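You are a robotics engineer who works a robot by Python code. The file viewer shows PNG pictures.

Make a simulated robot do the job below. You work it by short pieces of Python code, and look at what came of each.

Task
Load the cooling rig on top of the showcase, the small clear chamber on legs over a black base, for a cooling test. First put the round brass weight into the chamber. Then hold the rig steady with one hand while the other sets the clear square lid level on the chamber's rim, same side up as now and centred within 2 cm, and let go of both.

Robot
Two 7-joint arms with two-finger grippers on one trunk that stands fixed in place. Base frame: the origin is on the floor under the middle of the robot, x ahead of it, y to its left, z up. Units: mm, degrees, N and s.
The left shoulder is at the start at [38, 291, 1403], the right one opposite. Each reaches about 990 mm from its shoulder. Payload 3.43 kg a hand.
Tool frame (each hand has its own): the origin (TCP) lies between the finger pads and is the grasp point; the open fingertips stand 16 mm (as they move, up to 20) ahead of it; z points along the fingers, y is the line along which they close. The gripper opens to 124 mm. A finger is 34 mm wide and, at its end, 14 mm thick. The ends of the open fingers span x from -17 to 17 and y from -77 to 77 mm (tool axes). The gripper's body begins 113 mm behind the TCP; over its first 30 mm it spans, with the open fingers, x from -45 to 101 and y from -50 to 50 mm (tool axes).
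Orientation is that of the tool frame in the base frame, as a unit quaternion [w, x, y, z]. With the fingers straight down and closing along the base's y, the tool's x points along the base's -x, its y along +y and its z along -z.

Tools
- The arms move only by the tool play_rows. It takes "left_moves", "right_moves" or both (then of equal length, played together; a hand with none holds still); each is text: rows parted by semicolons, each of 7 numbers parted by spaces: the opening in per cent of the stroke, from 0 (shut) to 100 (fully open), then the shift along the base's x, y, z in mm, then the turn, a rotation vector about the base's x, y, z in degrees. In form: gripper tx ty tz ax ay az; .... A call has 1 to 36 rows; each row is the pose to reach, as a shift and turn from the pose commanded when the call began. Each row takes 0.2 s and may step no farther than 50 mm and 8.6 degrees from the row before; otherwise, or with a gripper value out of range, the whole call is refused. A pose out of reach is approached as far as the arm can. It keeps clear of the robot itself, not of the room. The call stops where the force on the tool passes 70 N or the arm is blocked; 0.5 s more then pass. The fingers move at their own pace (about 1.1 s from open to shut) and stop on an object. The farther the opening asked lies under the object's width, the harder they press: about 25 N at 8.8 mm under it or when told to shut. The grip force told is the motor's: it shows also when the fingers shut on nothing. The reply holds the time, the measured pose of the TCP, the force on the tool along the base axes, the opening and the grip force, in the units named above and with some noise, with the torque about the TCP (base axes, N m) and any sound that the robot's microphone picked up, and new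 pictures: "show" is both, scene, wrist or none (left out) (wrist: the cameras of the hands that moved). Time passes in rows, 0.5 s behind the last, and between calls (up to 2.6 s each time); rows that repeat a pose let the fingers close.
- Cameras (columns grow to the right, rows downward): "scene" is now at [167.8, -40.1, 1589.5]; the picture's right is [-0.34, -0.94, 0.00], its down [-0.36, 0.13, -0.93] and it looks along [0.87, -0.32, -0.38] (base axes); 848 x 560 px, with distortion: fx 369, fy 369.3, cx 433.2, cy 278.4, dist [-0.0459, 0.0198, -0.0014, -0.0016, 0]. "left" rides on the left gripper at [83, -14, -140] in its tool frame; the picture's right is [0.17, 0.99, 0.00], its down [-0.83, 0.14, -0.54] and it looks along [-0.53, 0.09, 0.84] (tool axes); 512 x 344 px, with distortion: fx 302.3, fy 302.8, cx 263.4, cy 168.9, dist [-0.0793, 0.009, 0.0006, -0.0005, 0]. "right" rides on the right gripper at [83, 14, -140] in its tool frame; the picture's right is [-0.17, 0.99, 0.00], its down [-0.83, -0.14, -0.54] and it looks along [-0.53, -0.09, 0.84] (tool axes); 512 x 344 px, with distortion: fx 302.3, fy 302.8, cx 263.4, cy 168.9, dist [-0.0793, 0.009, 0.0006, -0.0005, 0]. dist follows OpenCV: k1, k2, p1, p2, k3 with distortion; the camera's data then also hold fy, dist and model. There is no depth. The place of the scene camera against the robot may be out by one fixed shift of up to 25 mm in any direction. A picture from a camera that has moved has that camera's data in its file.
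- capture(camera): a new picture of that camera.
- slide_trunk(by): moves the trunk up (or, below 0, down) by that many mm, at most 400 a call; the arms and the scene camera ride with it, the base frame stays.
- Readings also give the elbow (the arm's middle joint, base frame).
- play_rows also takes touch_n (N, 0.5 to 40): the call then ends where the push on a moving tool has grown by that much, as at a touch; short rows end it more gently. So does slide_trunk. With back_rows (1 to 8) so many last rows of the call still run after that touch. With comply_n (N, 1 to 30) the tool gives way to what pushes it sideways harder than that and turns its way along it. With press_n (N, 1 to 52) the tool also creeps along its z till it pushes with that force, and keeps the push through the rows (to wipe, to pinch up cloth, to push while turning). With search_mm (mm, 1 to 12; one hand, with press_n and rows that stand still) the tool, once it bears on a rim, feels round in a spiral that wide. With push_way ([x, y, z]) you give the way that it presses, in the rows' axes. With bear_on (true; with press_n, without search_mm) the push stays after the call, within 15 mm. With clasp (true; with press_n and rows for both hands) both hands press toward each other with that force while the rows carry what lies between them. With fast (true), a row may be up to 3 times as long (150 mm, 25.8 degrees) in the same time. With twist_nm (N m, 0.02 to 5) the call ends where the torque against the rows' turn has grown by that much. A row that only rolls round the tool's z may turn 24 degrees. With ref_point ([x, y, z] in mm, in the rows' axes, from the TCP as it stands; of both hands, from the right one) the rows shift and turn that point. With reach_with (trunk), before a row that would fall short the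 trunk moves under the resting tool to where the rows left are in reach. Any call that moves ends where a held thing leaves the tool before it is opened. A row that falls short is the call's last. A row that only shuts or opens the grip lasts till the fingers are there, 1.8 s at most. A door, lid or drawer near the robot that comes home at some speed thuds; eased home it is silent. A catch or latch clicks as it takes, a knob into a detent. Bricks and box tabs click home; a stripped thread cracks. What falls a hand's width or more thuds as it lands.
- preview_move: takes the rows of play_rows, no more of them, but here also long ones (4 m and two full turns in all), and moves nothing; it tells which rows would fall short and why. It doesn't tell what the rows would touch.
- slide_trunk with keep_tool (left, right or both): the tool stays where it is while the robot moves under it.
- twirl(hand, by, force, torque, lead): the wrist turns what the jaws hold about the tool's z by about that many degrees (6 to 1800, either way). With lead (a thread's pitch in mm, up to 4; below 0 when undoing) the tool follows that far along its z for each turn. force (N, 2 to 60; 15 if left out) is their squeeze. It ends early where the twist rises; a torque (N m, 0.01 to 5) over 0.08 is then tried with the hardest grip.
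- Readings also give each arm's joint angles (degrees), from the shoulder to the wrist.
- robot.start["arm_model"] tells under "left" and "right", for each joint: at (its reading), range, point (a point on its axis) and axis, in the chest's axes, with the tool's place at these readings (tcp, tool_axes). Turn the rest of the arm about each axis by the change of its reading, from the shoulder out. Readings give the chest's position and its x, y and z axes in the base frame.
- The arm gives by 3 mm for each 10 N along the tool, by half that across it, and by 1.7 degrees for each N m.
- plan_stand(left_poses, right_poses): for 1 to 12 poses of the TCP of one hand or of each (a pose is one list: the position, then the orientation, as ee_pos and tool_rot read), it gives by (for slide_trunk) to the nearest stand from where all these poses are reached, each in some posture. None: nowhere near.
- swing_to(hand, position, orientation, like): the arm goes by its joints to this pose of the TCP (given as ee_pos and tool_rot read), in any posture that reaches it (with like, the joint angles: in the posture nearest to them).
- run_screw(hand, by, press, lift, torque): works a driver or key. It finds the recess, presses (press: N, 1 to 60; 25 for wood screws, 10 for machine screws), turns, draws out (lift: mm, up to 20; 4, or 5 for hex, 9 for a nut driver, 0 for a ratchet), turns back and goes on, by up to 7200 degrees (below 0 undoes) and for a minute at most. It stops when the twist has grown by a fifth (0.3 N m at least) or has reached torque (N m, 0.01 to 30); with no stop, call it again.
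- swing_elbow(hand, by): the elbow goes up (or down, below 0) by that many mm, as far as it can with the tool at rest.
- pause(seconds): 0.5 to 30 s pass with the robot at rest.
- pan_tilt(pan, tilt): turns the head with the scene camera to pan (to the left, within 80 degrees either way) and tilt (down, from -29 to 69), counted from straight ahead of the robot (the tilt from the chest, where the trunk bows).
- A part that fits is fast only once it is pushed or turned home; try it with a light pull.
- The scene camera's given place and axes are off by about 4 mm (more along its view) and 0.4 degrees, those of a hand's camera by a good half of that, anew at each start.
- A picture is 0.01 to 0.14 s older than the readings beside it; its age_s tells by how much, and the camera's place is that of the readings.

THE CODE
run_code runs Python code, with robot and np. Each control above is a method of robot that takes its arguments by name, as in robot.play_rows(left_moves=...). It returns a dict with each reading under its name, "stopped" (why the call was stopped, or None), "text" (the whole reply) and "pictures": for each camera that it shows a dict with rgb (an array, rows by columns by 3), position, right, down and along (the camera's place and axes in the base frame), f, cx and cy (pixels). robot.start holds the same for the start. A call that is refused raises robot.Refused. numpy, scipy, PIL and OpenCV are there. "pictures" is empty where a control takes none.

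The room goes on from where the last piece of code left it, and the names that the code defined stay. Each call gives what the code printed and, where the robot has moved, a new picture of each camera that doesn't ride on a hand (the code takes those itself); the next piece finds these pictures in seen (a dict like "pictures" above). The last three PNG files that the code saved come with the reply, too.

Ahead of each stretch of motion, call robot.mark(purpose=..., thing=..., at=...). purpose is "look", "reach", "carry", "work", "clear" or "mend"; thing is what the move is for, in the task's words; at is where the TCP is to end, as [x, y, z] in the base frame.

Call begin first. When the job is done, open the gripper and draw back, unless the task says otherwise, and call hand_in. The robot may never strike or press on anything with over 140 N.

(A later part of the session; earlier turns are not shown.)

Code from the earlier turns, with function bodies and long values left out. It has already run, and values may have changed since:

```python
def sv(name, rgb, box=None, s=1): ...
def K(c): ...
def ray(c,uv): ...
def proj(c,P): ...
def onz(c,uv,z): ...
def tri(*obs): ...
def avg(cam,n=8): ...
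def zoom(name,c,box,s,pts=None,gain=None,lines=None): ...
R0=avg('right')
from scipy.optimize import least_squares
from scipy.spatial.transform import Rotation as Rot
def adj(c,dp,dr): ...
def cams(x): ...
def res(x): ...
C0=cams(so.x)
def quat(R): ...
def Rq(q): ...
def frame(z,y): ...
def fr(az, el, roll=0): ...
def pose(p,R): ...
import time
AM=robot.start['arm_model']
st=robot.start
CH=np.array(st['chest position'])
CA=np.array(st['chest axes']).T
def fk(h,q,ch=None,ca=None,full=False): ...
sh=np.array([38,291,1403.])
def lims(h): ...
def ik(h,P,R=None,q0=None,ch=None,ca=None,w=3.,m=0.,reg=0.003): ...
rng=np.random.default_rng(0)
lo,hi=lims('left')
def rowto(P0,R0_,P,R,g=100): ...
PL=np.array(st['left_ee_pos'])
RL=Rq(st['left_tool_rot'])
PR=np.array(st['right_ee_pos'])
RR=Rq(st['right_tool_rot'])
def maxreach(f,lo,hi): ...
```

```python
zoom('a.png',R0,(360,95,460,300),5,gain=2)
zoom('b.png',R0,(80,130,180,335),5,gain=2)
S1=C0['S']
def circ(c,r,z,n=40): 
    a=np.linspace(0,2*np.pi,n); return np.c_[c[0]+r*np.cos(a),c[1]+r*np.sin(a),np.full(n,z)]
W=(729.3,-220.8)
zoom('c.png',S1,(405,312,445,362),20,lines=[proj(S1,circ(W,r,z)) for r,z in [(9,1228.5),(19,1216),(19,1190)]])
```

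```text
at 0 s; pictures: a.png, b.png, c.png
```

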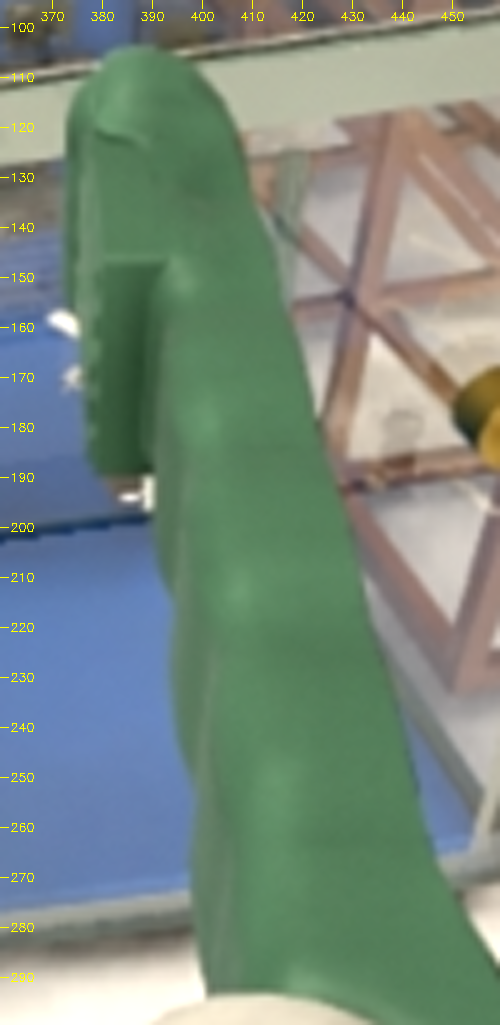

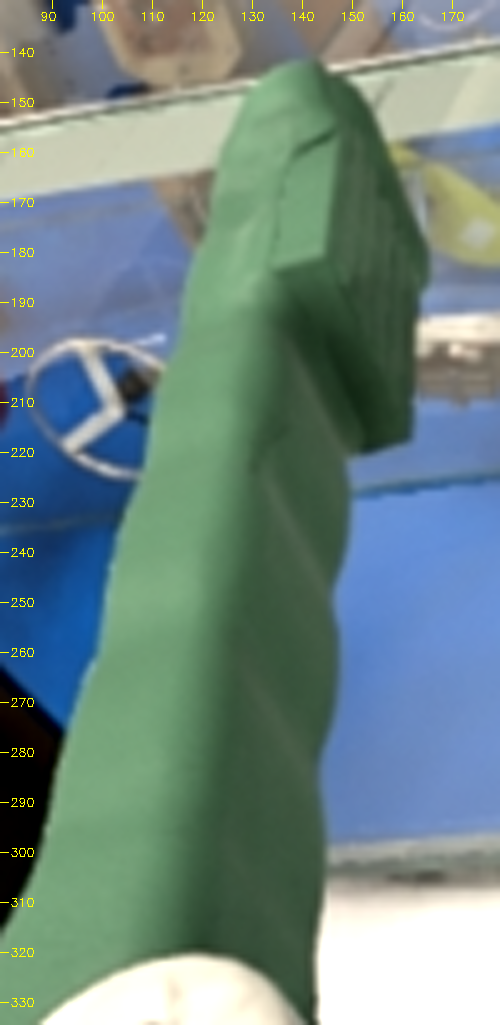

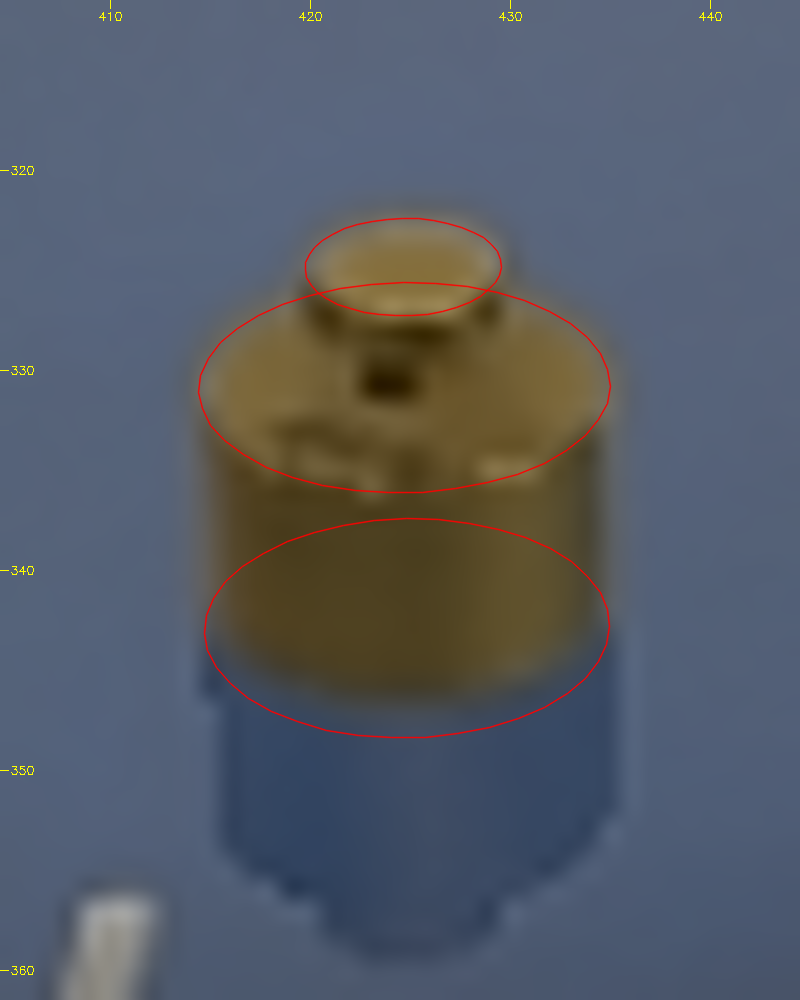

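```python
def totool(c,uv,P,R,axis,val):
    o,d=ray(c,uv);o=R.T@(o-P);d=R.T@d
    return (o+d*(val-o[axis])/d[axis]).round(1)
for uv in [(144.5,181),(162,217),(146.5,155),(165,184),(163,191),(147,146),(151,149),(156,160),(160,170)]:
    print(uv,totool(R0,uv,PR,RR,1,-62))
for uv in [(134,183),(133,192),(128,240),(120,310),(116,190),(100,245),(89,305)]:
    print(uv,totool(R0,uv,PR,RR,0,15))
lo,hi=lims('right')
keys={'w':((729,-221,1240),0,60),'ch':((776,-607,1370),-3,60),'chup':((776,-607,1430),-3,60),'grip':((776,-607,1335),-3,60),'new':((745,-355,1335),22,60),'lid':((620,-542,1215),0,75),'lidset':((745,-355,1400),22,75)}
for roll in (0,180):
  for k,(p,az,el) in keys.items():
    R=fr(az,el,roll);sol=[]
    for i in range(12):
        q,e,a=ik('right',np.array(p,float),R,rng.uniform(lo,hi))
        if e<1 and a<.5: sol.append(q.round().astype(int).tolist())
    print(roll,k,robot.plan_stand(right_poses=[pose(p,R)])['by'],sol[:4])
```

```text
(144.5, 181) [  5.7 -62.  -15. ]
(162, 217) [-19.6 -62.  -14.2]
(146.5, 155) [ 13.9 -62.   -2.5]
(165, 184) [-10.  -62.    4.1]
(163, 191) [-11.  -62.   -1.4]
(147, 146) [ 17.  -62.    1.8]
(151, 149) [ 13.5 -62.    4.7]
(156, 160) [  6.  -62.    5.2]
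(160, 170) [ -0.7 -62.    5. ]
(134, 183) [ 15.  -57.8 -30.7]
(133, 192) [ 15.  -55.6 -37.8]
(128, 240) [ 15.  -46.2 -67.2]
(120, 310) [ 15.  -38.  -94.2]
(116, 190) [ 15.  -65.1 -34.3]
(100, 245) [ 15.  -56.5 -68.2]
(89, 305) [ 15.  -48.5 -92. ]
0 w 0.0 [[116, 26, -84, 77, -82, -17, -41], [120, 26, -93, 78, -78, -12, -39], [74, 6, -28, 85, 46, -115, 159], [68, -6, -2, 88, -12, -112, -165]]
0 ch None [[100, 23, 16, 42, -12, -99, 166], [100, 22, 14, 43, 1, -99, 155], [114, 31, 3, 15, -54, -82, -153], [120, 20, 16, 6, 54, -75, 106]]
0 chup None [[113, 22, 5, 26, 24, -96, 137], [117, 21, 4, 20, 32, -92, 129], [120, 28, 5, 12, -35, -87, -171], [112, 22, 5, 28, 20, -96, 140]]
0 grip 0.0 [[137, 23, 147, 34, 47, 45, 18], [135, 30, -147, 31, -52, 45, -70], [96, 21, 12, 45, 19, -98, 140], [117, 32, -12, 6, -62, -67, -145]]
0 new 0.0 [[150, -2, 147, 71, 51, 28, 1], [133, -12, 106, 59, 84, 1, 23], [127, 36, -90, 61, -79, 7, -85], [-36, 147, 50, 70, -53, 27, -67]]
0 lid 0.0 [[146, 5, 136, 84, 44, 29, -1], [127, 56, -102, 75, -84, 5, -71], [137, 54, -120, 78, -75, 13, -67], [127, 56, -102, 75, -84, 5, -71]]
0 lidset 0.0 [[124, 1, -10, 2, 68, -106, 89], [123, 13, 20, 2, -68, -106, -145]]
180 w 0.0 [[117, 26, -87, 77, -81, -15, 140], [74, 6, -29, 85, 47, -115, -21], [71, -13, 14, 85, -46, -115, 36], [114, 25, -82, 76, -84, -18, 138]]
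180 ch None [[100, 23, 16, 42, -11, -99, -14], [118, 31, -2, 9, -55, -78, 27], [100, 23, 15, 43, -8, -99, -17], [100, 22, 12, 43, 9, -99, -31]]
180 chup None [[123, 29, 2, 7, -35, -85, 9], [116, 21, 4, 21, 30, -93, -49], [113, 26, 11, 26, -24, -95, -1]]
180 grip 0.0 [[130, 27, -141, 18, -61, 46, 99], [95, 23, 20, 45, -19, -98, -8], [112, 32, -1, 15, -62, -76, 34], [105, 30, 13, 26, -56, -88, 27]]
180 new 0.0 [[123, 36, -80, 59, -84, 1, 93], [-41, 145, 62, 68, -62, 22, 107], [141, -9, 125, 64, 71, 15, -165]]
180 lid 0.0 [[-32, 132, 36, 81, -60, 22, 120], [150, 9, 144, 86, 32, 32, 172], [-30, 133, 32, 82, -57, 24, 122], [-22, 147, 3, 87, -26, 33, 139]]
180 lidset 0.0 [[120, 2, -18, 9, 69, -115, -92], [123, 13, 20, 2, -68, -106, 35], [122, 2, -13, 5, 69, -110, -91]]
at 0 s; pictures: scene
```

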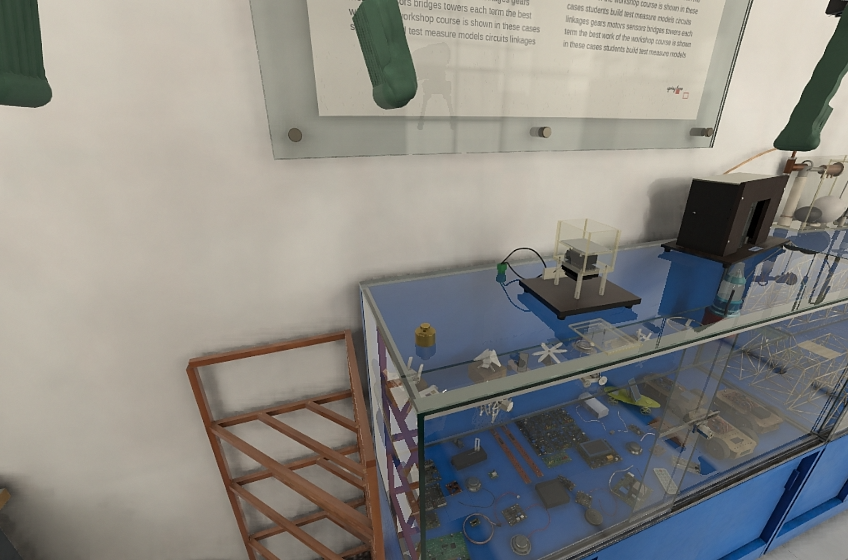

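```python
def route(el,roll,sgn,ell=None):
    ell=ell or el
    Rw=fr(0,el,roll)
    pts=[]
    if roll==0:
        pts.append(((520,-450,1470),Rot.from_euler('y',-(90-el)/2,degrees=True).as_matrix()@Rot.from_euler('z',sgn*90,degrees=True).as_matrix()@RR))
    pts+=[((690,-221,1320),Rw),((725,-221,1235),Rw),((725,-221,1300),Rw),((750,-480,1430),fr(-3,el,roll)),((770,-607,1430),fr(-3,el,roll)),((770,-607,1365),fr(-3,el,roll)),
      ((750,-607,1410),fr(-3,el,roll)),((760,-607,1345),fr(-3,el,roll)),((735,-360,1350),fr(22,el,roll)),((690,-380,1420),fr(22,el,roll)),((600,-542,1280),fr(0,ell,roll)),((615,-542,1212),fr(0,ell,roll)),((620,-520,1400),fr(5,ell,roll)),((740,-357,1420),fr(22,ell,roll)),((740,-357,1385),fr(22,ell,roll))]
    return ';'.join(rowto(PR,RR,p,R) for p,R in pts)
for el in (45,50,55):
    for roll,sgn in ((0,1),(0,-1),(180,0)):
        try: print(el,roll,sgn,robot.preview_move(right_moves=route(el,roll,sgn,60))['text'])
        except Exception as e: print(el,roll,sgn,'ERR',e)
```

```text
45 0 1 right hand would fall short: row 1, 2, 3, 4, 5, 6, 7, 8, 9, 10, 11, 12, 13, 14, 15, 16 (row 1: joint 1, 5 at its end (1 is at the shoulder); short by 177.0 mm and 82.0 degrees; another posture of the arm reaches the last pose; with reach_with the robot looks for a place from which the rows are in reach)
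45 0 -1 right hand would fall short: row 1, 2, 3, 4, 5, 6, 7, 8, 9, 10, 11, 12, 13, 14, 15, 16 (row 1: joint 5, 6 at its end (1 is at the shoulder); short by 165.0 mm and 77.0 degrees; another posture of the arm reaches the last pose; with reach_with the robot looks for a place from which the rows are in reach)
45 180 0 right hand would fall short: row 1, 2, 3, 4, 5, 6, 7, 8, 9, 10, 11, 12, 13, 14, 15 (row 1: joint 5, 6 at its end (1 is at the shoulder); short by 495.0 mm and 43.0 degrees; another posture of the arm reaches the last pose; with reach_with the robot looks for a place from which the rows are in reach)
50 0 1 right hand would fall short: row 1, 2, 3, 4, 5, 6, 7, 8, 9, 10, 11, 12, 13, 14, 15, 16 (row 1: joint 1, 5 at its end (1 is at the shoulder); short by 173.0 mm and 81.0 degrees; another posture of the arm reaches the last pose; with reach_with the robot looks for a place from which the rows are in reach)
50 0 -1 right hand would fall short: row 1, 2, 3, 4, 5, 6, 7, 8, 9, 10, 11, 12, 13, 14, 15, 16 (row 1: joint 5, 6 at its end (1 is at the shoulder); short by 164.0 mm and 76.0 degrees; another posture of the arm reaches the last pose; with reach_with the robot looks for a place from which the rows are in reach)
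50 180 0 right hand would fall short: row 1, 2, 3, 4, 5, 6, 7, 8, 9, 10, 11, 12, 13, 14, 15 (row 1: joint 5, 6 at its end (1 is at the shoulder); short by 493.0 mm and 38.0 degrees; another posture of the arm reaches the last pose; with reach_with the robot looks for a place from which the rows are in reach)
55 0 1 right hand would fall short: row 1, 2, 3, 4, 5, 6, 7, 8, 9, 10, 11, 12, 13, 14, 15, 16 (row 1: joint 1, 5 at its end (1 is at the shoulder); short by 173.0 mm and 81.0 degrees; another posture of the arm reaches the last pose; with reach_with the robot looks for a place from which the rows are in reach)
55 0 -1 right hand would fall short: row 1, 2, 3, 4, 5, 6, 7, 8, 9, 10, 11, 12, 13, 14, 15, 16 (row 1: joint 5, 6 at its end (1 is at the shoulder); short by 162.0 mm and 75.0 degrees; another posture of the arm reaches the last pose; with reach_with the robot looks for a place from which the rows are in reach)
55 180 0 right hand would fall short: row 1, 2, 3, 4, 5, 6, 7, 8, 9, 10, 11, 12, 13, 14, 15 (row 1: joint 5, 6 at its end (1 is at the shoulder); short by 490.0 mm and 33.0 degrees; another posture of the arm reaches the last pose; with reach_with the robot looks for a place from which the rows are in reach)
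at 0 s; pictures: scene
```

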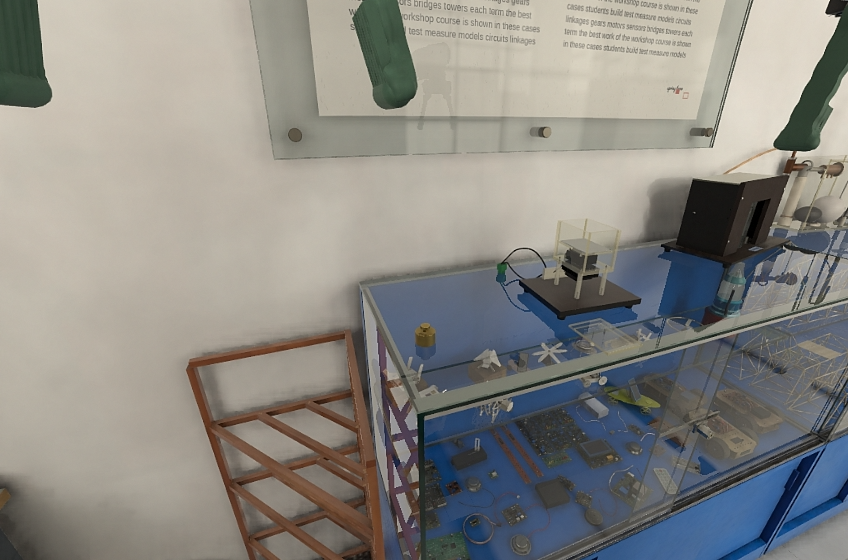

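```python
def rv2R(a,th):
    Kx=np.array([[0,-a[2],a[1]],[a[2],0,-a[0]],[-a[1],a[0],0]]); return np.eye(3)+np.sin(th)*Kx+(1-np.cos(th))*Kx@Kx
def ortho(M): u,_,v=np.linalg.svd(M); return u@v
MM={h:(np.array(AM[h]['point']),np.array([np.array(a)/np.linalg.norm(a) for a in AM[h]['axis']]),np.array(AM[h]['at']),np.array(AM[h]['tcp']),ortho(np.array(AM[h]['tool_axes']).T)) for h in AM}
CA=ortho(CA)
def fkJ(h,q,ch=None,ca=None):
    ch=CH if ch is None else ch; ca=CA if ca is None else ca
    Pp,Ax,at,tcp,ta=MM[h];R=ca.copy();t=ch.copy();pts=[];ax=[]
    for i in range(7):
        pts.append(R@Pp[i]+t);ax.append(R@Ax[i]);Ri=rv2R(Ax[i],np.radians(q[i]-at[i]));t=R@(Pp[i]-Ri@Pp[i])+t;R=R@Ri
    P=R@tcp+t;pts=np.array(pts);ax=np.array(ax)
    return P,R@ta,np.r_[np.cross(ax,P-pts).T*np.pi/180,ax.T*3],pts
def ikc(h,P,R,q,it=60,ch=None,ca=None):
    lo,hi=lims(h);q=np.array(q,float)
    for k in range(it):
        p,r,J,pts=fkJ(h,q,ch,ca);e=np.r_[np.array(P)-p,3*np.degrees(Rot.from_matrix(R@r.T).as_rotvec())]
        Ji=J.T@np.linalg.inv(J@J.T+0.01*np.eye(6))
        g=8*(np.exp(-(q-lo)/10)-np.exp(-(hi-q)/10))*(k<it-8)
        n=np.linalg.svd(J)[2][-1]
        dq=Ji@e+n*(n@g); dq*=min(1,10/np.abs(dq).max()) if np.abs(dq).max()>0 else 1
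        q=np.clip(q+dq,lo,hi)
    return q,np.linalg.norm(e),min((q-lo).min(),(hi-q).min()),pts
kp=[('wup',(700,-221,1300),0),('w',(725,-221,1235),0),('chup',(765,-607,1430),-3),('ch',(770,-607,1365),-3),('grip',(750,-607,1345),-3),('new',(720,-365,1350),22),('lidup',(600,-542,1280),0),('lid',(615,-542,1212),0),('lidover',(740,-357,1420),22)]
for nm,seed,roll in [('A under',[80,5,0,70,0,-100,0],180),('B top',[125,30,-120,60,-65,10,-50],0)]:
  for el in (45,50,55,60):
    print(nm,el)
    for k,p,az in kp:
        q,e,m,pts=ikc('right',p,fr(az,el,roll),seed); print('   ',k,q.round().astype(int).tolist(),round(e,1),round(m),pts[3].round())
```

```text
A under 45
    wup [65, 1, -13, 106, 7, -109, 7] 0.0 6 [ 349. -294. 1173.]
    w [59, 1, -13, 101, 6, -99, 7] 0.0 16 [ 324. -294. 1144.]
    chup [94, 19, 25, 63, -8, -100, -21] 0.0 15 [ 397. -427. 1359.]
    ch [87, 17, 29, 67, -8, -97, -22] 0.0 18 [ 392. -416. 1311.]
    grip [83, 15, 31, 74, -8, -99, -24] 0.0 16 [ 387. -407. 1285.]
    new [78, -5, 26, 94, 3, -115, -41] 3.8 0 [ 392. -272. 1251.]
    lidup [65, 4, 38, 113, 2, -115, -40] 17.8 0 [ 343. -341. 1171.]
    lid [59, 0, 41, 110, 3, -109, -44] 0.0 6 [ 321. -313. 1141.]
    lidover [87, -3, 24, 85, 1, -115, -36] 6.0 0 [ 413. -282. 1311.]
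A under 50
    wup [67, 0, -12, 102, 7, -113, 6] 0.0 2 [ 360. -286. 1189.]
    w [62, 0, -12, 98, 7, -104, 6] 0.0 11 [ 337. -287. 1159.]
    chup [98, 20, 21, 56, -8, -101, -19] 0.0 14 [ 395. -437. 1382.]
    ch [90, 19, 25, 61, -8, -99, -20] 0.0 16 [ 392. -428. 1332.]
    grip [85, 17, 27, 69, -7, -101, -22] 0.0 14 [ 388. -420. 1302.]
    new [80, -3, 23, 90, 2, -115, -38] 17.5 0 [ 397. -285. 1261.]
    lidup [65, 7, 34, 110, 1, -115, -36] 36.3 0 [ 345. -359. 1178.]
    lid [59, 4, 37, 108, 1, -113, -39] 0.0 2 [ 321. -335. 1144.]
    lidover [89, -1, 21, 81, 0, -115, -34] 18.0 0 [ 416. -294. 1324.]
A under 55
    wup [70, -1, -11, 98, 6, -115, 5] 11.7 0 [ 369. -279. 1205.]
    w [65, -1, -11, 94, 7, -108, 5] 0.0 7 [ 349. -281. 1175.]
    chup [102, 22, 17, 48, -8, -102, -17] 0.0 13 [ 392. -445. 1410.]
    ch [93, 21, 21, 54, -8, -100, -19] 0.0 15 [ 392. -438. 1356.]
    grip [88, 19, 24, 63, -7, -103, -21] 0.0 12 [ 389. -431. 1323.]
    new [82, -1, 20, 86, 1, -115, -35] 30.4 0 [ 402. -296. 1273.]
    lidup [67, 10, 31, 107, 0, -115, -33] 54.5 0 [ 347. -376. 1188.]
    lid [60, 7, 34, 105, 0, -115, -35] 6.7 0 [ 323. -354. 1150.]
    lidover [92, 0, 18, 76, 0, -115, -32] 28.8 0 [ 419. -303. 1339.]
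A under 60
    wup [73, -2, -9, 93, 5, -115, 5] 29.8 0 [ 378. -272. 1222.]
    w [68, -2, -10, 90, 6, -112, 4] 0.0 3 [ 361. -275. 1191.]
    chup [107, 24, 13, 38, -8, -102, -16] 0.0 13 [ 386. -452. 1445.]
    ch [98, 22, 17, 46, -8, -101, -17] 0.0 14 [ 391. -446. 1384.]
    grip [92, 21, 20, 56, -7, -105, -19] 0.0 10 [ 390. -441. 1346.]
    new [84, 1, 17, 82, 0, -115, -33] 42.3 0 [ 406. -307. 1287.]
    lidup [68, 13, 28, 103, 0, -115, -30] 72.1 0 [ 351. -390. 1199.]
    lid [61, 9, 30, 101, 0, -115, -32] 24.0 0 [ 327. -371. 1159.]
    lidover [94, 2, 16, 71, -1, -115, -30] 37.9 0 [ 421. -312. 1356.]
B top 45
    wup [139, 30, -115, 102, -62, -16, -20] 0.0 22 [ 337. -458. 1581.]
    w [129, 30, -113, 97, -58, -23, -25] 0.0 26 [ 363. -457. 1530.]
    chup [143, 46, -116, 50, -62, 13, -79] 0.0 22 [ 276. -549. 1564.]
    ch [137, 51, -113, 58, -57, 8, -77] 0.0 27 [ 271. -573. 1528.]
    grip [136, 56, -112, 66, -57, 4, -75] 0.0 27 [ 249. -594. 1515.]
    new [137, 52, -107, 89, -54, 6, -69] 0.0 30 [ 264. -578. 1529.]
    lidup [137, 79, -106, 109, -63, -12, -62] 0.0 21 [ 130. -664. 1449.]
    lid [129, 79, -109, 108, -52, -16, -66] 0.0 32 [ 136. -664. 1433.]
    lidover [142, 45, -108, 79, -58, 13, -71] 0.0 26 [ 278. -544. 1569.]
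B top 50
    wup [140, 28, -116, 97, -62, -8, -22] 0.0 22 [ 338. -447. 1590.]
    w [131, 28, -114, 93, -59, -15, -26] 0.0 25 [ 364. -445. 1540.]
    chup [142, 38, -123, 37, -65, 23, -83] 0.0 19 [ 304. -509. 1578.]
    ch [137, 45, -117, 48, -61, 15, -79] 0.0 23 [ 294. -544. 1543.]
    grip [138, 51, -115, 58, -61, 10, -76] 0.0 23 [ 270. -572. 1531.]
    new [139, 48, -110, 85, -58, 10, -70] 0.0 26 [ 277. -558. 1547.]
    lidup [141, 75, -109, 105, -67, -7, -61] 0.0 17 [ 147. -656. 1467.]
    lid [131, 76, -110, 104, -57, -12, -64] 0.0 27 [ 155. -657. 1446.]
    lidover [144, 41, -112, 73, -61, 18, -72] 0.0 23 [ 288. -519. 1588.]
B top 55
    wup [141, 26, -117, 92, -63, -1, -24] 0.0 21 [ 339. -434. 1597.]
    w [132, 26, -116, 89, -60, -7, -27] 0.0 24 [ 366. -432. 1549.]
    chup [140, 28, -144, 23, -61, 46, -80] 0.0 3 [ 341. -455. 1577.]
    ch [136, 37, -124, 34, -64, 26, -83] 0.0 20 [ 326. -501. 1552.]
    grip [138, 45, -120, 48, -64, 17, -79] 0.0 20 [ 295. -542. 1545.]
    new [141, 44, -114, 79, -61, 16, -70] 0.0 23 [ 289. -535. 1565.]
    lidup [144, 71, -113, 101, -70, -3, -61] 0.0 14 [ 164. -646. 1487.]
    lid [134, 72, -112, 101, -62, -7, -63] 0.0 22 [ 174. -648. 1461.]
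    lidover [146, 35, -118, 66, -64, 25, -74] 0.0 20 [ 300. -490. 1606.]
B top 60
    wup [142, 23, -119, 87, -64, 7, -26] 0.0 20 [ 342. -418. 1604.]
    w [133, 23, -117, 83, -62, 1, -29] 0.0 22 [ 370. -416. 1556.]
    chup [141, 24, -147, 21, -48, 66, -65] 135.1 0 [ 347. -431. 1586.]
    ch [134, 27, -147, 21, -58, 50, -77] 5.7 0 [ 360. -450. 1545.]
    grip [136, 36, -128, 34, -67, 29, -83] 0.0 17 [ 329. -497. 1551.]
    new [143, 38, -118, 73, -63, 22, -72] 0.0 21 [ 302. -509. 1583.]
    lidup [147, 67, -118, 96, -72, 3, -61] 0.0 12 [ 181. -634. 1509.]
    lid [136, 68, -115, 96, -65, -2, -62] 0.0 19 [ 193. -637. 1478.]
    lidover [147, 29, -124, 58, -66, 33, -77] 0.0 18 [ 313. -454. 1619.]
at 0 s; pictures: none, as the robot has not moved
```

```python
def swingpath(h,q0,q1,n=11):
    q0=np.array(q0);q1=np.array(q1);A=fkJ(h,q0)[0];B=fkJ(h,q1)[0]
    for s in np.linspace(0,1,n):
        p,R,J,pts=fkJ(h,q0+(q1-q0)*s);t=np.clip((p-A)@(B-A)/((B-A)@(B-A)),0,1)
        print('  ',round(s,1),p.round(),round(np.linalg.norm(p-A-t*(B-A))),'wr',pts[5].round(),'el',pts[3].round())
for seed in ([140,28,-116,97,-62,-8,-22],[150,-10,140,80,55,20,10]):
    q,e,m,pts=ikc('right',(660,-221,1320),fr(0,50,0),seed);print(q.round(),e,m);swingpath('right',st['right_joint angles'],q)
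print('left')
for p,az in [((725,-335,1310),-68),((725,-335,1310),-65),((700,-340,1310),-65),((735,-320,1310),-65),((690,-260,1330),-65),((620,-130,1400),-65)]:
  for el in (10,20):
    q,e,m,pts=ikc('left',p,fr(az,el,0),[95,-15,-90,50,0,0,0]);print(p,az,el,q.round(),round(e,1),round(m,1),pts[3].round(),pts[5].round(),robot.plan_stand(left_poses=[pose(p,fr(az,el,0))])['by'])
swingpath('left',st['left_joint angles'],q)
```

```text
[ 145.   30. -117.  105.  -64.   -7.  -16.] 3.971753231896191e-13 19.891079055319736
   0.0 [ 408. -581. 1565.] 0 wr [ 408. -581. 1810.] el [ 257. -331. 1718.]
   0.1 [ 234. -686. 1605.] 208 wr [ 304. -635. 1834.] el [ 255. -355. 1716.]
   0.2 [  46. -682. 1683.] 394 wr [ 198. -634. 1870.] el [ 252. -373. 1714.]
   0.3 [ -94. -572. 1778.] 545 wr [ 112. -580. 1911.] el [ 250. -385. 1711.]
   0.4 [-141. -390. 1860.] 651 wr [  69. -484. 1945.] el [ 251. -393. 1708.]
   0.5 [ -80. -190. 1899.] 709 wr [  79. -367. 1959.] el [ 256. -399. 1702.]
   0.6 [  69.  -28. 1878.] 716 wr [ 141. -254. 1940.] el [ 266. -404. 1693.]
   0.7 [ 266.   56. 1791.] 634 wr [ 240. -170. 1880.] el [ 279. -411. 1679.]
   0.8 [ 459.   45. 1651.] 464 wr [ 352. -133. 1781.] el [ 293. -421. 1661.]
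   0.9 [ 600.  -56. 1484.] 240 wr [ 448. -152. 1651.] el [ 306. -437. 1639.]
   1.0 [ 660. -221. 1320.] 0 wr [ 503. -221. 1508.] el [ 315. -457. 1615.]
[165. -23. 147. 111.  36.   0.  23.] 120.55436096799612 0.0
   0.0 [ 408. -581. 1565.] 0 wr [ 408. -581. 1810.] el [ 257. -331. 1718.]
   0.1 [ 383. -597. 1553.] 32 wr [ 431. -571. 1792.] el [ 257. -313. 1719.]
   0.2 [ 377. -619. 1546.] 53 wr [ 454. -557. 1770.] el [ 257. -296. 1720.]
   0.3 [ 392. -641. 1538.] 68 wr [ 475. -539. 1745.] el [ 257. -278. 1720.]
   0.4 [ 426. -653. 1524.] 85 wr [ 492. -516. 1716.] el [ 256. -261. 1719.]
   0.5 [ 475. -649. 1502.] 109 wr [ 506. -489. 1685.] el [ 255. -243. 1718.]
   0.6 [ 530. -624. 1472.] 126 wr [ 515. -458. 1652.] el [ 253. -226. 1716.]
   0.7 [ 581. -576. 1436.] 127 wr [ 518. -425. 1619.] el [ 251. -208. 1713.]
   0.8 [ 623. -507. 1399.] 105 wr [ 515. -391. 1586.] el [ 249. -191. 1710.]
   0.9 [ 648. -424. 1367.] 62 wr [ 505. -356. 1554.] el [ 246. -174. 1706.]
   1.0 [ 655. -333. 1345.] 0 wr [ 490. -322. 1525.] el [ 243. -157. 1701.]
left
(725, -335, 1310) -68 10 [ 107.  -17. -108.   38.    4.   15.  -76.] 0.0 6.3 [ 398.  151. 1401.] [ 635. -111. 1353.] -100.0
(725, -335, 1310) -68 20 [ 112.  -21. -111.   32.   -6.   21.  -72.] 0.0 2.5 [ 387.  128. 1431.] [ 639. -122. 1394.] None
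(725, -335, 1310) -65 10 [ 108.  -16. -108.   42.    3.    9.  -76.] 0.0 7.3 [ 400.  157. 1406.] [ 623. -116. 1353.] -100.0
(725, -335, 1310) -65 20 [ 113.  -19. -110.   36.   -8.   15.  -72.] 0.0 3.7 [ 390.  135. 1437.] [ 628. -126. 1394.] None
(700, -340, 1310) -65 10 [ 109.  -13. -108.   50.    3.    3.  -76.] 0.0 9.6 [ 405.  172. 1415.] [ 598. -121. 1353.] -100.0
(700, -340, 1310) -65 20 [ 114.  -16. -108.   46.   -9.    9.  -72.] 0.0 6.7 [ 396.  153. 1448.] [ 603. -131. 1394.] None
(735, -320, 1310) -65 10 [ 108.  -14. -109.   42.    4.   10.  -75.] 0.0 8.6 [ 403.  166. 1407.] [ 633. -101. 1353.] -100.0
(735, -320, 1310) -65 20 [ 113.  -18. -111.   37.   -7.   16.  -72.] 0.0 5.2 [ 393.  144. 1437.] [ 638. -111. 1394.] None
(690, -260, 1330) -65 10 [ 116.   -0. -112.   70.    6.   -2.  -72.] 0.0 22.9 [ 419.  260. 1458.] [ 588.  -41. 1373.] -100.0
(690, -260, 1330) -65 20 [ 121.   -2. -112.   67.   -5.    4.  -67.] 0.0 20.6 [ 411.  245. 1492.] [ 593.  -51. 1414.] -100.0
(620, -130, 1400) -65 10 [ 126.   22. -111.  101.    3.   -8.  -71.] 0.0 36.4 [ 385.  410. 1522.] [ 518.   89. 1443.] 0.0
(620, -130, 1400) -65 20 [ 132.   20. -109.   98.  -10.   -2.  -65.] 0.0 37.6 [ 376.  394. 1557.] [ 523.   79. 1484.] 0.0
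   0.0 [ 355.  -14. 1596.] 0 wr [ 355.  -14. 1841.] el [ 230.  255. 1736.]
   0.1 [ 330.  -44. 1580.] 41 wr [ 388.   -9. 1816.] el [ 251.  269. 1724.]
   0.2 [ 318.  -77. 1576.] 75 wr [ 418.   -3. 1787.] el [ 270.  283. 1711.]
   0.3 [ 322. -111. 1578.] 103 wr [ 446.    4. 1755.] el [ 289.  297. 1696.]
   0.4 [ 342. -143. 1579.] 123 wr [ 470.   12. 1720.] el [ 306.  311. 1679.]
   0.5 [ 377. -168. 1575.] 136 wr [ 490.   20. 1683.] el [ 322.  325. 1661.]
   0.6 [ 423. -185. 1560.] 137 wr [ 505.   30. 1644.] el [ 336.  339. 1642.]
   0.7 [ 476. -191. 1534.] 124 wr [ 516.   41. 1604.] el [ 349.  353. 1622.]
   0.8 [ 529. -183. 1497.] 97 wr [ 523.   52. 1564.] el [ 360.  367. 1601.]
   0.9 [ 578. -163. 1451.] 55 wr [ 525.   65. 1523.] el [ 369.  381. 1579.]
   1.0 [ 620. -130. 1400.] 0 wr [ 523.   79. 1484.] el [ 376.  394. 1557.]
at 0 s; pictures: scene
```

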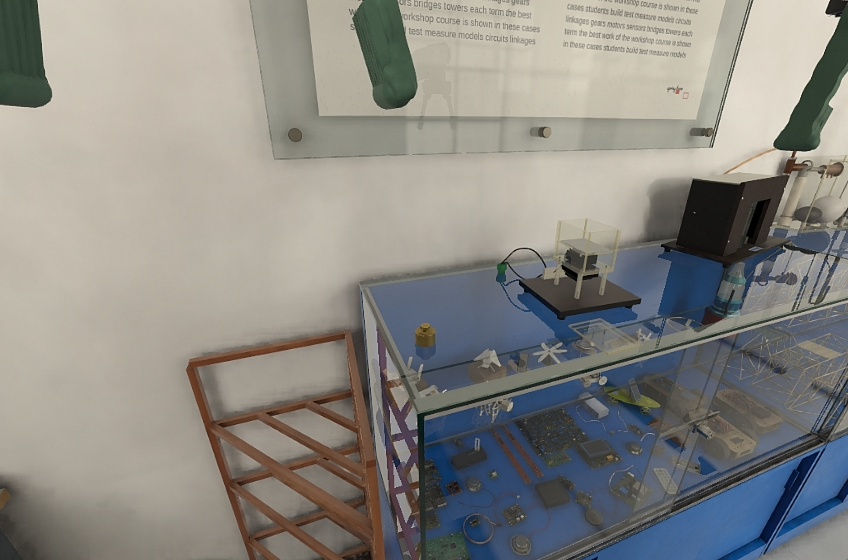

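```python
Rw=fr(0,50,0)
q,e,m,pts=ikc('right',(690,-221,1315),Rw,[140,28,-116,97,-62,-8,-22]);print(q.round())
robot.mark(purpose='reach',thing='round brass weight',at=[724,-221,1236])
try:
    r=robot.swing_to(hand='right',position=[690,-221,1315],orientation=quat(Rw),like=[float(v) for v in q]);print(r['text'])
    R1=avg('right',4);sv('r.png',R1['rgb'],None,2)
except robot.Refused as e: print('refused',e)
```

```text
[ 143.   28. -116.   99.  -63.   -7.  -20.]
refused it found no way there; nothing moved
at 0 s; pictures: scene
```

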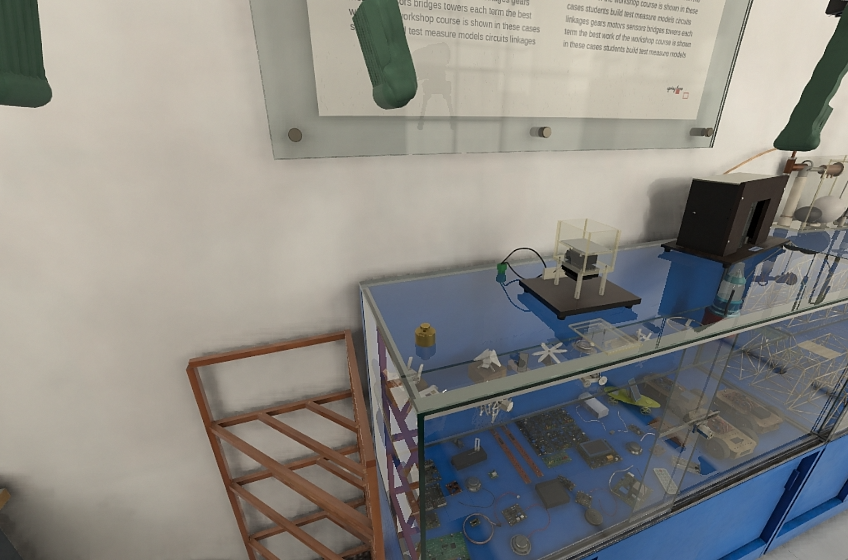

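```python
print('back edge',onz(C0['L'],(178,287),1190),onz(C0['R'],(300,292),1190),'box',onz(C0['R'],(64,246),1222),onz(S1,(661,244),1222))
q0=np.array(st['right_joint angles']);qT=q.copy();lo,hi=lims('right')
def leg(qa,qb,n=13):
    A=fkJ('right',qa)[0];B=fkJ('right',qb)[0];L=0;pen=0;prev=A;dev=0;Rp=fkJ('right',qa)[1];ang=0
    for s in np.linspace(0,1,n)[1:]:
        p,R,J,pts=fkJ('right',qa+(qb-qa)*s);t=np.clip((p-A)@(B-A)/((B-A)@(B-A)),0,1)
        dev=max(dev,np.linalg.norm(p-A-t*(B-A)));L+=np.linalg.norm(p-prev);prev=p
        ang+=np.degrees(np.arccos(np.clip((np.trace(R@Rp.T)-1)/2,-1,1)));Rp=R
        pen+=max(0,min(A[2],B[2])-30-p[2])
        for x in (p+R[:,1]*70,p-R[:,1]*70,p+R@[100,0,-140],pts[5],pts[4]):
            pen+=max(0,x[0]-900)
            d=np.maximum(np.abs(x-[776,-607,1280])-[55,45,92],0);pen+=max(0,120-np.linalg.norm(d))
            d=np.maximum(np.abs(x-[830,-1200,1320])-[150,200,130],0);pen+=max(0,150-np.linalg.norm(d))
            d=np.maximum(np.abs(x-[340,-14,1720])-[80,80,140],0);pen+=max(0,90-np.linalg.norm(d))
            pen+=max(0,260-np.linalg.norm(x-[90,0,1590]))
            pen+=max(0,1290-x[2])
    return L,dev,pen,ang
def cost(qm):
    a=leg(q0,qm);b=leg(qm,qT)
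    return a[0]+b[0]+(a[3]+b[3])*1+10*(max(0,a[1]-160)+max(0,b[1]-160)+a[2]+b[2])+0.5*(np.abs(qm-q0).max()+np.abs(qm-qT).max())
from scipy.optimize import minimize
best=[]
t=time.time()
for seed in ([115,20,0,25,0,-50,0],[130,25,100,15,0,20,20],[130,25,-80,15,-40,10,-30],[100,10,0,60,0,-70,0],[140,10,-60,12,-60,60,0]):
    s=minimize(cost,np.array(seed,float),method='Nelder-Mead',bounds=list(zip(lo+10,hi-10)),options=dict(maxfev=600,initial_simplex=np.clip(np.r_[[seed],seed+np.eye(7)*15],lo+10,hi-10)))
    p,R,_,pts=fkJ('right',s.x);print(round(s.fun),s.x.round(),p.round(),R[:,2].round(2),np.round(leg(q0,s.x)),np.round(leg(s.x,qT)),round(time.time()-t));best.append((s.fun,s.x))
```

```text
back edge [1069.48375925 -150.2411658  1190.        ] [1065.80073662 -590.02084602 1190.        ] box [  764.87754832 -1123.08805534  1222.        ] [  967.0155995  -1100.96220491  1222.        ]
3376 [ 86. -11. -25.  28. -56.  90.  28.] [ 628.   32. 1517.] [-0.23  0.29  0.93] [1092.  270.    0.  186.] [679. 160.   0. 193.] 4
3271 [130.  98. -40.  55. -74. 105. -12.] [ 101. -700. 1740.] [-0.    0.81  0.59] [1019.  244.    0.  179.] [949. 160.   0. 144.] 9
3215 [ 73.  52.  -4.  43. -71. 105. -56.] [ 499. -619. 1546.] [-0.14  0.46  0.88] [771. 283.   0. 178.] [748. 160.   0. 168.] 13
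2201 [ 66.  69.  13.  16. -74. 105. 161.] [ 356. -868. 1530.] [0.11 0.15 0.98] [591. 160.   0. 247.] [928. 154.   0. 289.] 18
3339 [ 92. -13. -13.  12. -74.  86.   8.] [ 671.    4. 1529.] [-0.01  0.23  0.97] [1054.  270.    0.  191.] [669. 160.   0. 202.] 23
at 0 s; pictures: none, as the robot has not moved
```

```python
def fkV(h,Q):
    Pp,Ax,at,tcp,ta=MM[h];N=len(Q);R=np.tile(CA,(N,1,1));t=np.tile(CH,(N,1));pts=[]
    for i in range(7):
        pts.append(R@Pp[i]+t);a=Ax[i];Kx=np.array([[0,-a[2],a[1]],[a[2],0,-a[0]],[-a[1],a[0],0]]);th=np.radians(Q[:,i]-at[i])[:,None,None]
        Ri=np.eye(3)+np.sin(th)*Kx+(1-np.cos(th))*(Kx@Kx);t=np.einsum('nij,nj->ni',R,Pp[i]-Ri@Pp[i])+t;R=R@Ri
    return R@tcp+t,R@ta,np.stack(pts,1)
def legV(Qa,Qb,n=11,lim=180):
    N=len(Qa);s=np.linspace(0,1,n)[None,:,None];Q=Qa[:,None]+(Qb-Qa)[:,None]*s
    p,R,pts=fkV('right',Q.reshape(-1,7));p=p.reshape(N,n,3);R=R.reshape(N,n,3,3);pts=pts.reshape(N,n,7,3)
    A=p[:,:1];B=p[:,-1:];t=np.clip(((p-A)*(B-A)).sum(-1)/(((B-A)**2).sum(-1)+1e-6),0,1)[...,None]
    dev=np.linalg.norm(p-A-t*(B-A),axis=-1).max(1);L=np.linalg.norm(np.diff(p,axis=1),axis=-1).sum(1)
    ang=np.degrees(np.arccos(np.clip(((R[:,1:]*R[:,:-1]).sum((-1,-2))-1)/2,-1,1))).sum(1)
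    pen=np.maximum(0,np.minimum(A[...,2],B[...,2])-35-p[...,2]).sum(1)
    bx=lambda x,c,h,m:np.maximum(0,m-np.linalg.norm(np.maximum(np.abs(x-c)-h,0),axis=-1))
    for x in (p+R[...,1]*70,p-R[...,1]*70,p+R@[100,0,-140],pts[:,:,5],pts[:,:,4]):
        pen=pen+(np.maximum(0,x[...,0]-950)+bx(x,[776,-607,1280],[55,45,92],100)+bx(x,[865,-1250,1320],[120,150,130],150)+bx(x,[340,-14,1720],[80,80,140],90)+np.maximum(0,260-np.linalg.norm(x-[90,0,1590],axis=-1))+np.maximum(0,1290-x[...,2])).sum(1)
    return L+ang+0.5*np.abs(Qa-Qb).max(1)+10*(np.maximum(0,dev-lim)+pen),L,dev,pen,ang
from scipy.optimize import differential_evolution as DE
def costV(X):
    X=X.T;N=len(X);Qs=[np.tile(q0,(N,1))]+[X[:,i:i+7] for i in range(0,X.shape[1],7)]+[np.tile(qT,(N,1))]
    return sum(legV(a,b)[0] for a,b in zip(Qs[:-1],Qs[1:]))
sols=[]
t=time.time()
for nv,sd in ((1,0),(1,1),(1,2),(2,0),(2,1)):
    s=DE(costV,list(zip(lo+8,hi-8))*nv,vectorized=True,updating='deferred',maxiter=200*nv,popsize=20//nv,seed=sd,polish=False,tol=1e-3)
    Qs=[q0]+list(s.x.reshape(-1,7))+[qT];print(nv,round(s.fun),round(time.time()-t));sols.append(Qs)
    for a,b in zip(Qs[:-1],Qs[1:]):
        p,R,_,pts=fkJ('right',b);print('   ',b.round(),p.round(),R[:,2].round(2),np.round(legV(a[None],b[None])).ravel())
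```

```text
1 1989 2
    [ 66.  59.  18.  28. -76. 107. -32.] [ 396. -799. 1530.] [-0.11  0.17  0.98] [808. 574. 180.   0. 180.]
    [ 143.   28. -116.   99.  -63.   -7.  -20.] [ 690. -221. 1315.] [ 0.64  0.   -0.77] [1182.  927.  177.    0.  187.]
1 1990 4
    [ 67.  59.  17.  27. -76. 107. -31.] [ 397. -802. 1531.] [-0.1   0.16  0.98] [808. 573. 180.   0. 180.]
    [ 143.   28. -116.   99.  -63.   -7.  -20.] [ 690. -221. 1315.] [ 0.64  0.   -0.77] [1182.  927.  178.    0.  188.]
1 1990 5
    [ 66.  60.  17.  27. -76. 107. -37.] [ 394. -805. 1531.] [-0.08  0.17  0.98] [816. 579. 180.   0. 183.]
    [ 143.   28. -116.   99.  -63.   -7.  -20.] [ 690. -221. 1315.] [ 0.64  0.   -0.77] [1174.  921.  171.    0.  186.]
2 1565 8
    [ 91. -11.  51.  64. -71. 106.   9.] [ 461. -505. 1541.] [-0.77 -0.6   0.21] [379. 237.  70.   0. 104.]
    [ 79.  60. -12.  59. -76.  82. -49.] [ 517. -506. 1571.] [0.05 0.84 0.54] [434. 281. 121.   0. 118.]
    [ 143.   28. -116.   99.  -63.   -7.  -20.] [ 690. -221. 1315.] [ 0.64  0.   -0.77] [751. 567. 108.   0. 132.]
2 1565 10
    [ 93. -13.  52.  65. -71. 105.  10.] [ 454. -499. 1554.] [-0.78 -0.6   0.19] [375. 235.  67.   0. 103.]
    [ 77.  60.  -9.  61. -76.  83. -54.] [ 499. -504. 1580.] [0.   0.84 0.54] [418. 265. 115.   0. 116.]
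    [ 143.   28. -116.   99.  -63.   -7.  -20.] [ 690. -221. 1315.] [ 0.64  0.   -0.77] [773. 587. 116.   0. 133.]
at 0 s; pictures: none, as the robot has not moved
```

```python
kp=[('wup',(700,-245,1310),40),('w',(725,-224,1235),40),('wup',(705,-250,1310),55),('w',(725,-224,1235),55),('chup',(765,-607,1425),-3),('ch',(770,-607,1365),-3),('grip',(745,-607,1345),-3),('new',(715,-365,1350),22),('newup',(680,-385,1410),22),('lidup',(600,-542,1280),0),('lid',(615,-542,1212),0),('lidmid',(640,-500,1400),10),('lidover',(740,-357,1415),22)]
for el in (45,50,55,60):
    print(el)
    for k,p,az in kp:
        q,e,m,pts=ikc('right',p,fr(az,el,0),[145,0,135,70,55,20,0]); print('   ',k,az,q.round().astype(int).tolist(),round(e,1),round(m),pts[3].round())
```

```text
45
    wup 40 [148, -14, 137, 90, 70, -2, -16] 0.0 9 [ 334. -218. 1639.]
    w 40 [138, -16, 137, 86, 68, -10, -14] 0.0 7 [ 366. -204. 1586.]
    wup 55 [144, -4, 140, 76, 78, 7, -23] 0.0 6 [ 357. -282. 1620.]
    w 55 [134, -8, 138, 73, 76, -1, -23] 0.0 8 [ 386. -260. 1566.]
    chup -3 [144, 12, 121, 51, 60, 14, 23] 0.0 24 [ 338. -398. 1621.]
    ch -3 [140, 10, 121, 57, 58, 7, 20] 0.0 26 [ 356. -386. 1599.]
    grip -3 [141, 8, 120, 67, 58, 3, 14] 0.0 26 [ 355. -372. 1608.]
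    new 22 [150, -10, 130, 89, 65, -1, -5] 0.0 13 [ 327. -250. 1655.]
    newup 22 [157, -8, 128, 91, 69, 6, -6] 0.0 13 [ 292. -261. 1692.]
    lidup 0 [149, -1, 121, 109, 61, -11, -16] 0.0 21 [ 327. -313. 1658.]
    lid 0 [142, 1, 124, 107, 59, -18, -16] 0.0 23 [ 360. -326. 1613.]
    lidmid 10 [157, -3, 120, 95, 67, 5, -8] 0.0 13 [ 290. -300. 1695.]
    lidover 22 [152, -9, 129, 77, 67, 6, 5] 0.0 14 [ 319. -259. 1665.]
50
    wup 40 [148, -15, 137, 87, 70, 3, -12] 0.0 8 [ 333. -213. 1639.]
    w 40 [139, -17, 136, 83, 66, -4, -10] 0.0 6 [ 364. -199. 1587.]
    wup 55 [144, -6, 139, 73, 77, 12, -19] 0.0 7 [ 356. -273. 1620.]
    w 55 [135, -9, 137, 70, 75, 3, -19] 0.0 9 [ 384. -250. 1568.]
    chup -3 [143, 16, 125, 40, 62, 25, 28] 0.0 22 [ 336. -426. 1607.]
    ch -3 [139, 13, 123, 48, 60, 16, 24] 0.0 24 [ 355. -406. 1591.]
    grip -3 [141, 10, 121, 60, 59, 11, 18] 0.0 25 [ 354. -385. 1604.]
    new 22 [150, -10, 130, 84, 65, 6, -1] 0.0 13 [ 328. -250. 1653.]
    newup 22 [157, -8, 128, 86, 69, 12, -2] 0.0 13 [ 294. -262. 1690.]
    lidup 0 [149, -2, 120, 106, 60, -4, -12] 0.0 21 [ 328. -305. 1657.]
    lid 0 [142, 0, 124, 104, 58, -12, -12] 0.0 23 [ 360. -317. 1614.]
    lidmid 10 [157, -3, 120, 91, 67, 11, -4] 0.0 13 [ 291. -300. 1694.]
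    lidover 22 [151, -7, 129, 71, 68, 13, 9] 0.0 16 [ 323. -266. 1662.]
55
    wup 40 [148, -16, 136, 83, 69, 9, -8] 0.0 7 [ 334. -209. 1637.]
    w 40 [139, -18, 136, 79, 66, 2, -7] 0.0 5 [ 364. -196. 1586.]
    wup 55 [143, -7, 139, 70, 76, 16, -16] 0.0 8 [ 356. -266. 1619.]
    w 55 [135, -10, 137, 68, 74, 8, -15] 0.0 10 [ 383. -243. 1569.]
    chup -3 [141, 23, 140, 27, 59, 44, 29] 0.0 7 [ 333. -463. 1583.]
    ch -3 [137, 18, 128, 36, 62, 27, 30] 0.0 19 [ 352. -437. 1573.]
    grip -3 [140, 13, 123, 52, 61, 20, 22] 0.0 23 [ 353. -403. 1596.]
    new 22 [149, -9, 130, 79, 66, 12, 3] 0.0 14 [ 331. -253. 1650.]
    newup 22 [156, -8, 129, 81, 69, 19, 2] 0.0 14 [ 298. -266. 1687.]
    lidup 0 [149, -3, 120, 102, 60, 2, -8] 0.0 20 [ 329. -302. 1656.]
    lid 0 [142, -1, 123, 101, 57, -5, -8] 0.0 22 [ 360. -312. 1614.]
    lidmid 10 [157, -2, 121, 86, 67, 18, -1] 0.0 13 [ 293. -304. 1692.]
    lidover 22 [150, -6, 131, 65, 69, 20, 14] 0.0 15 [ 328. -277. 1657.]
60
    wup 40 [147, -16, 136, 78, 69, 15, -4] 0.0 7 [ 336. -208. 1633.]
    w 40 [138, -18, 136, 75, 66, 8, -3] 0.0 5 [ 365. -195. 1583.]
    wup 55 [143, -8, 139, 66, 76, 21, -12] 0.0 8 [ 358. -261. 1616.]
    w 55 [135, -11, 136, 64, 74, 13, -11] 0.0 10 [ 383. -238. 1567.]
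    chup -3 [142, 26, 147, 26, 43, 62, 15] 81.4 0 [ 328. -473. 1580.]
    ch -3 [136, 25, 146, 26, 54, 49, 25] 0.0 1 [ 347. -467. 1553.]
    grip -3 [138, 17, 128, 41, 63, 31, 28] 0.0 19 [ 351. -431. 1580.]
    new 22 [148, -8, 130, 74, 67, 19, 7] 0.0 15 [ 336. -260. 1646.]
    newup 22 [155, -6, 130, 76, 69, 25, 6] 0.0 15 [ 302. -273. 1683.]
    lidup 0 [149, -3, 120, 98, 59, 9, -5] 0.0 20 [ 331. -301. 1654.]
    lid 0 [141, -1, 123, 97, 57, 2, -5] 0.0 22 [ 361. -309. 1613.]
    lidmid 10 [156, -1, 122, 81, 67, 24, 3] 0.0 14 [ 295. -311. 1689.]
    lidover 22 [149, -3, 133, 57, 71, 28, 19] 0.0 13 [ 335. -294. 1649.]
at 0 s; pictures: none, as the robot has not moved
```

```python
Rw=fr(50,50,0);Pw=np.array([697,-259,1310.])
q,e,m,pts=ikc('right',Pw,Rw,[145,-8,138,76,72,7,-15]);print(q.round(),e,m)
swingpath('right',q0,q)
CMD={'left':[PL.copy(),RL.copy(),100],'right':[PR.copy(),RR.copy(),100]}
robot.mark(purpose='reach',thing='round brass weight',at=[726,-225,1236])
try:
    r=robot.swing_to(hand='right',position=Pw.tolist(),orientation=quat(Rw),like=[float(v) for v in q]);print(r['text'])
    CMD['right']=[Pw,Rw,100]
    R1=avg('right',4);sv('r.png',R1['rgb'],None,2)
except robot.Refused as e: print('refused',e)
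```

```text
[146.  -8. 138.  79.  75.   9. -19.] 2.5841249378317455e-13 9.186534745133514
   0.0 [ 408. -581. 1565.] 0 wr [ 408. -581. 1810.] el [ 257. -331. 1718.]
   0.1 [ 394. -609. 1551.] 34 wr [ 445. -583. 1789.] el [ 267. -324. 1711.]
   0.2 [ 403. -642. 1540.] 67 wr [ 482. -578. 1763.] el [ 278. -317. 1704.]
   0.3 [ 438. -671. 1524.] 104 wr [ 517. -568. 1732.] el [ 288. -309. 1697.]
   0.4 [ 493. -685. 1499.] 149 wr [ 549. -552. 1697.] el [ 297. -302. 1688.]
   0.5 [ 560. -673. 1462.] 189 wr [ 574. -530. 1660.] el [ 306. -295. 1680.]
   0.6 [ 625. -632. 1416.] 209 wr [ 593. -503. 1622.] el [ 315. -288. 1671.]
   0.7 [ 677. -561. 1369.] 200 wr [ 604. -473. 1586.] el [ 324. -280. 1662.]
   0.8 [ 708. -468. 1330.] 159 wr [ 608. -441. 1552.] el [ 332. -273. 1652.]
   0.9 [ 714. -363. 1308.] 89 wr [ 605. -410. 1522.] el [ 339. -266. 1642.]
   1.0 [ 697. -259. 1310.] 0 wr [ 596. -380. 1498.] el [ 347. -259. 1632.]
refused it found no way there; nothing moved
at 0 s; pictures: scene
```

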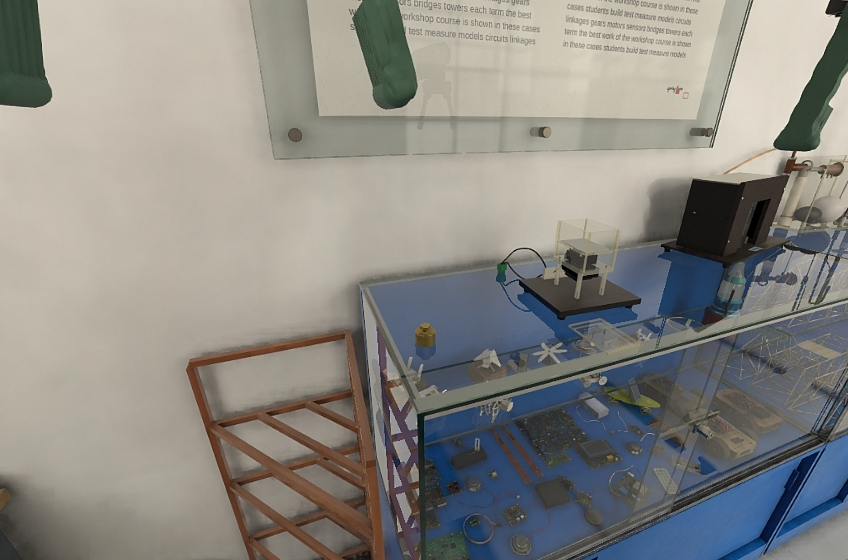

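```python
P1=np.array([620,-500,1420.]);R1_=fr(20,55,0)
q1,e,m,pts=ikc('right',P1,R1_,[150,-3,125,85,65,15,-5]);print(q1.round(),e,m)
swingpath('right',q0,q1)
from scipy.spatial.transform import Slerp
def rows_for(h,poses):
    P0,R0_,g=CMD[h]; return ';'.join(rowto(P0,R0_,p,R,g_) for p,R,g_ in poses)
def seg(a,b,step=40,astep=7.5,n=None):
    d=np.linalg.norm(np.array(b[0])-a[0]);ang=np.degrees(Rot.from_matrix(b[1]@a[1].T).magnitude())
    n=n or max(1,int(np.ceil(max(d/step,ang/astep))));sl=Slerp([0,1],Rot.from_matrix([a[1],b[1]]))
    return [(np.array(a[0])+(np.array(b[0])-a[0])*s,sl(s).as_matrix(),a[2]+(b[2]-a[2])*s) for s in np.linspace(0,1,n+1)[1:]]
ps=[(*fkJ('right',q0+(q1-q0)*s)[:2],100) for s in np.linspace(0,1,26)[1:]]
print(robot.preview_move(right_moves=rows_for('right',ps+[(Pw,Rw,100),((726,-225,1236),Rw,100),((726,-245,1300),Rw,100),((750,-480,1425),fr(10,50),100),((770,-607,1425),fr(-3,50),100),((770,-607,1365),fr(-3,50),100)]))['text'])
```

```text
[160.   3. 123.  84.  71.  24.  -9.] 4.3864161961496133e-13 9.541345999029318
   0.0 [ 408. -581. 1565.] 0 wr [ 408. -581. 1810.] el [ 257. -331. 1718.]
   0.1 [ 380. -614. 1556.] 44 wr [ 425. -597. 1796.] el [ 258. -332. 1717.]
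   0.2 [ 370. -652. 1549.] 82 wr [ 442. -608. 1779.] el [ 260. -332. 1716.]
   0.3 [ 378. -689. 1540.] 115 wr [ 459. -615. 1759.] el [ 262. -333. 1714.]
   0.4 [ 404. -718. 1525.] 143 wr [ 473. -617. 1737.] el [ 263. -334. 1713.]
   0.5 [ 443. -732. 1503.] 166 wr [ 486. -614. 1714.] el [ 265. -334. 1712.]
   0.6 [ 490. -725. 1476.] 175 wr [ 494. -607. 1691.] el [ 266. -335. 1711.]
   0.7 [ 537. -696. 1449.] 163 wr [ 499. -595. 1669.] el [ 268. -336. 1709.]
   0.8 [ 578. -646. 1426.] 129 wr [ 500. -581. 1649.] el [ 270. -336. 1708.]
   0.9 [ 607. -578. 1415.] 73 wr [ 496. -565. 1633.] el [ 271. -337. 1707.]
   1.0 [ 620. -500. 1420.] 0 wr [ 488. -548. 1621.] el [ 273. -338. 1705.]
right hand would fall short: row 22, 26, 27, 28, 30 (row 22: joint 3 at its end (1 is at the shoulder); short by 19.0 mm and 216.0 degrees; another posture of the arm reaches the last pose; with reach_with the robot looks for a place from which the rows are in reach)
at 0 s; pictures: scene
```

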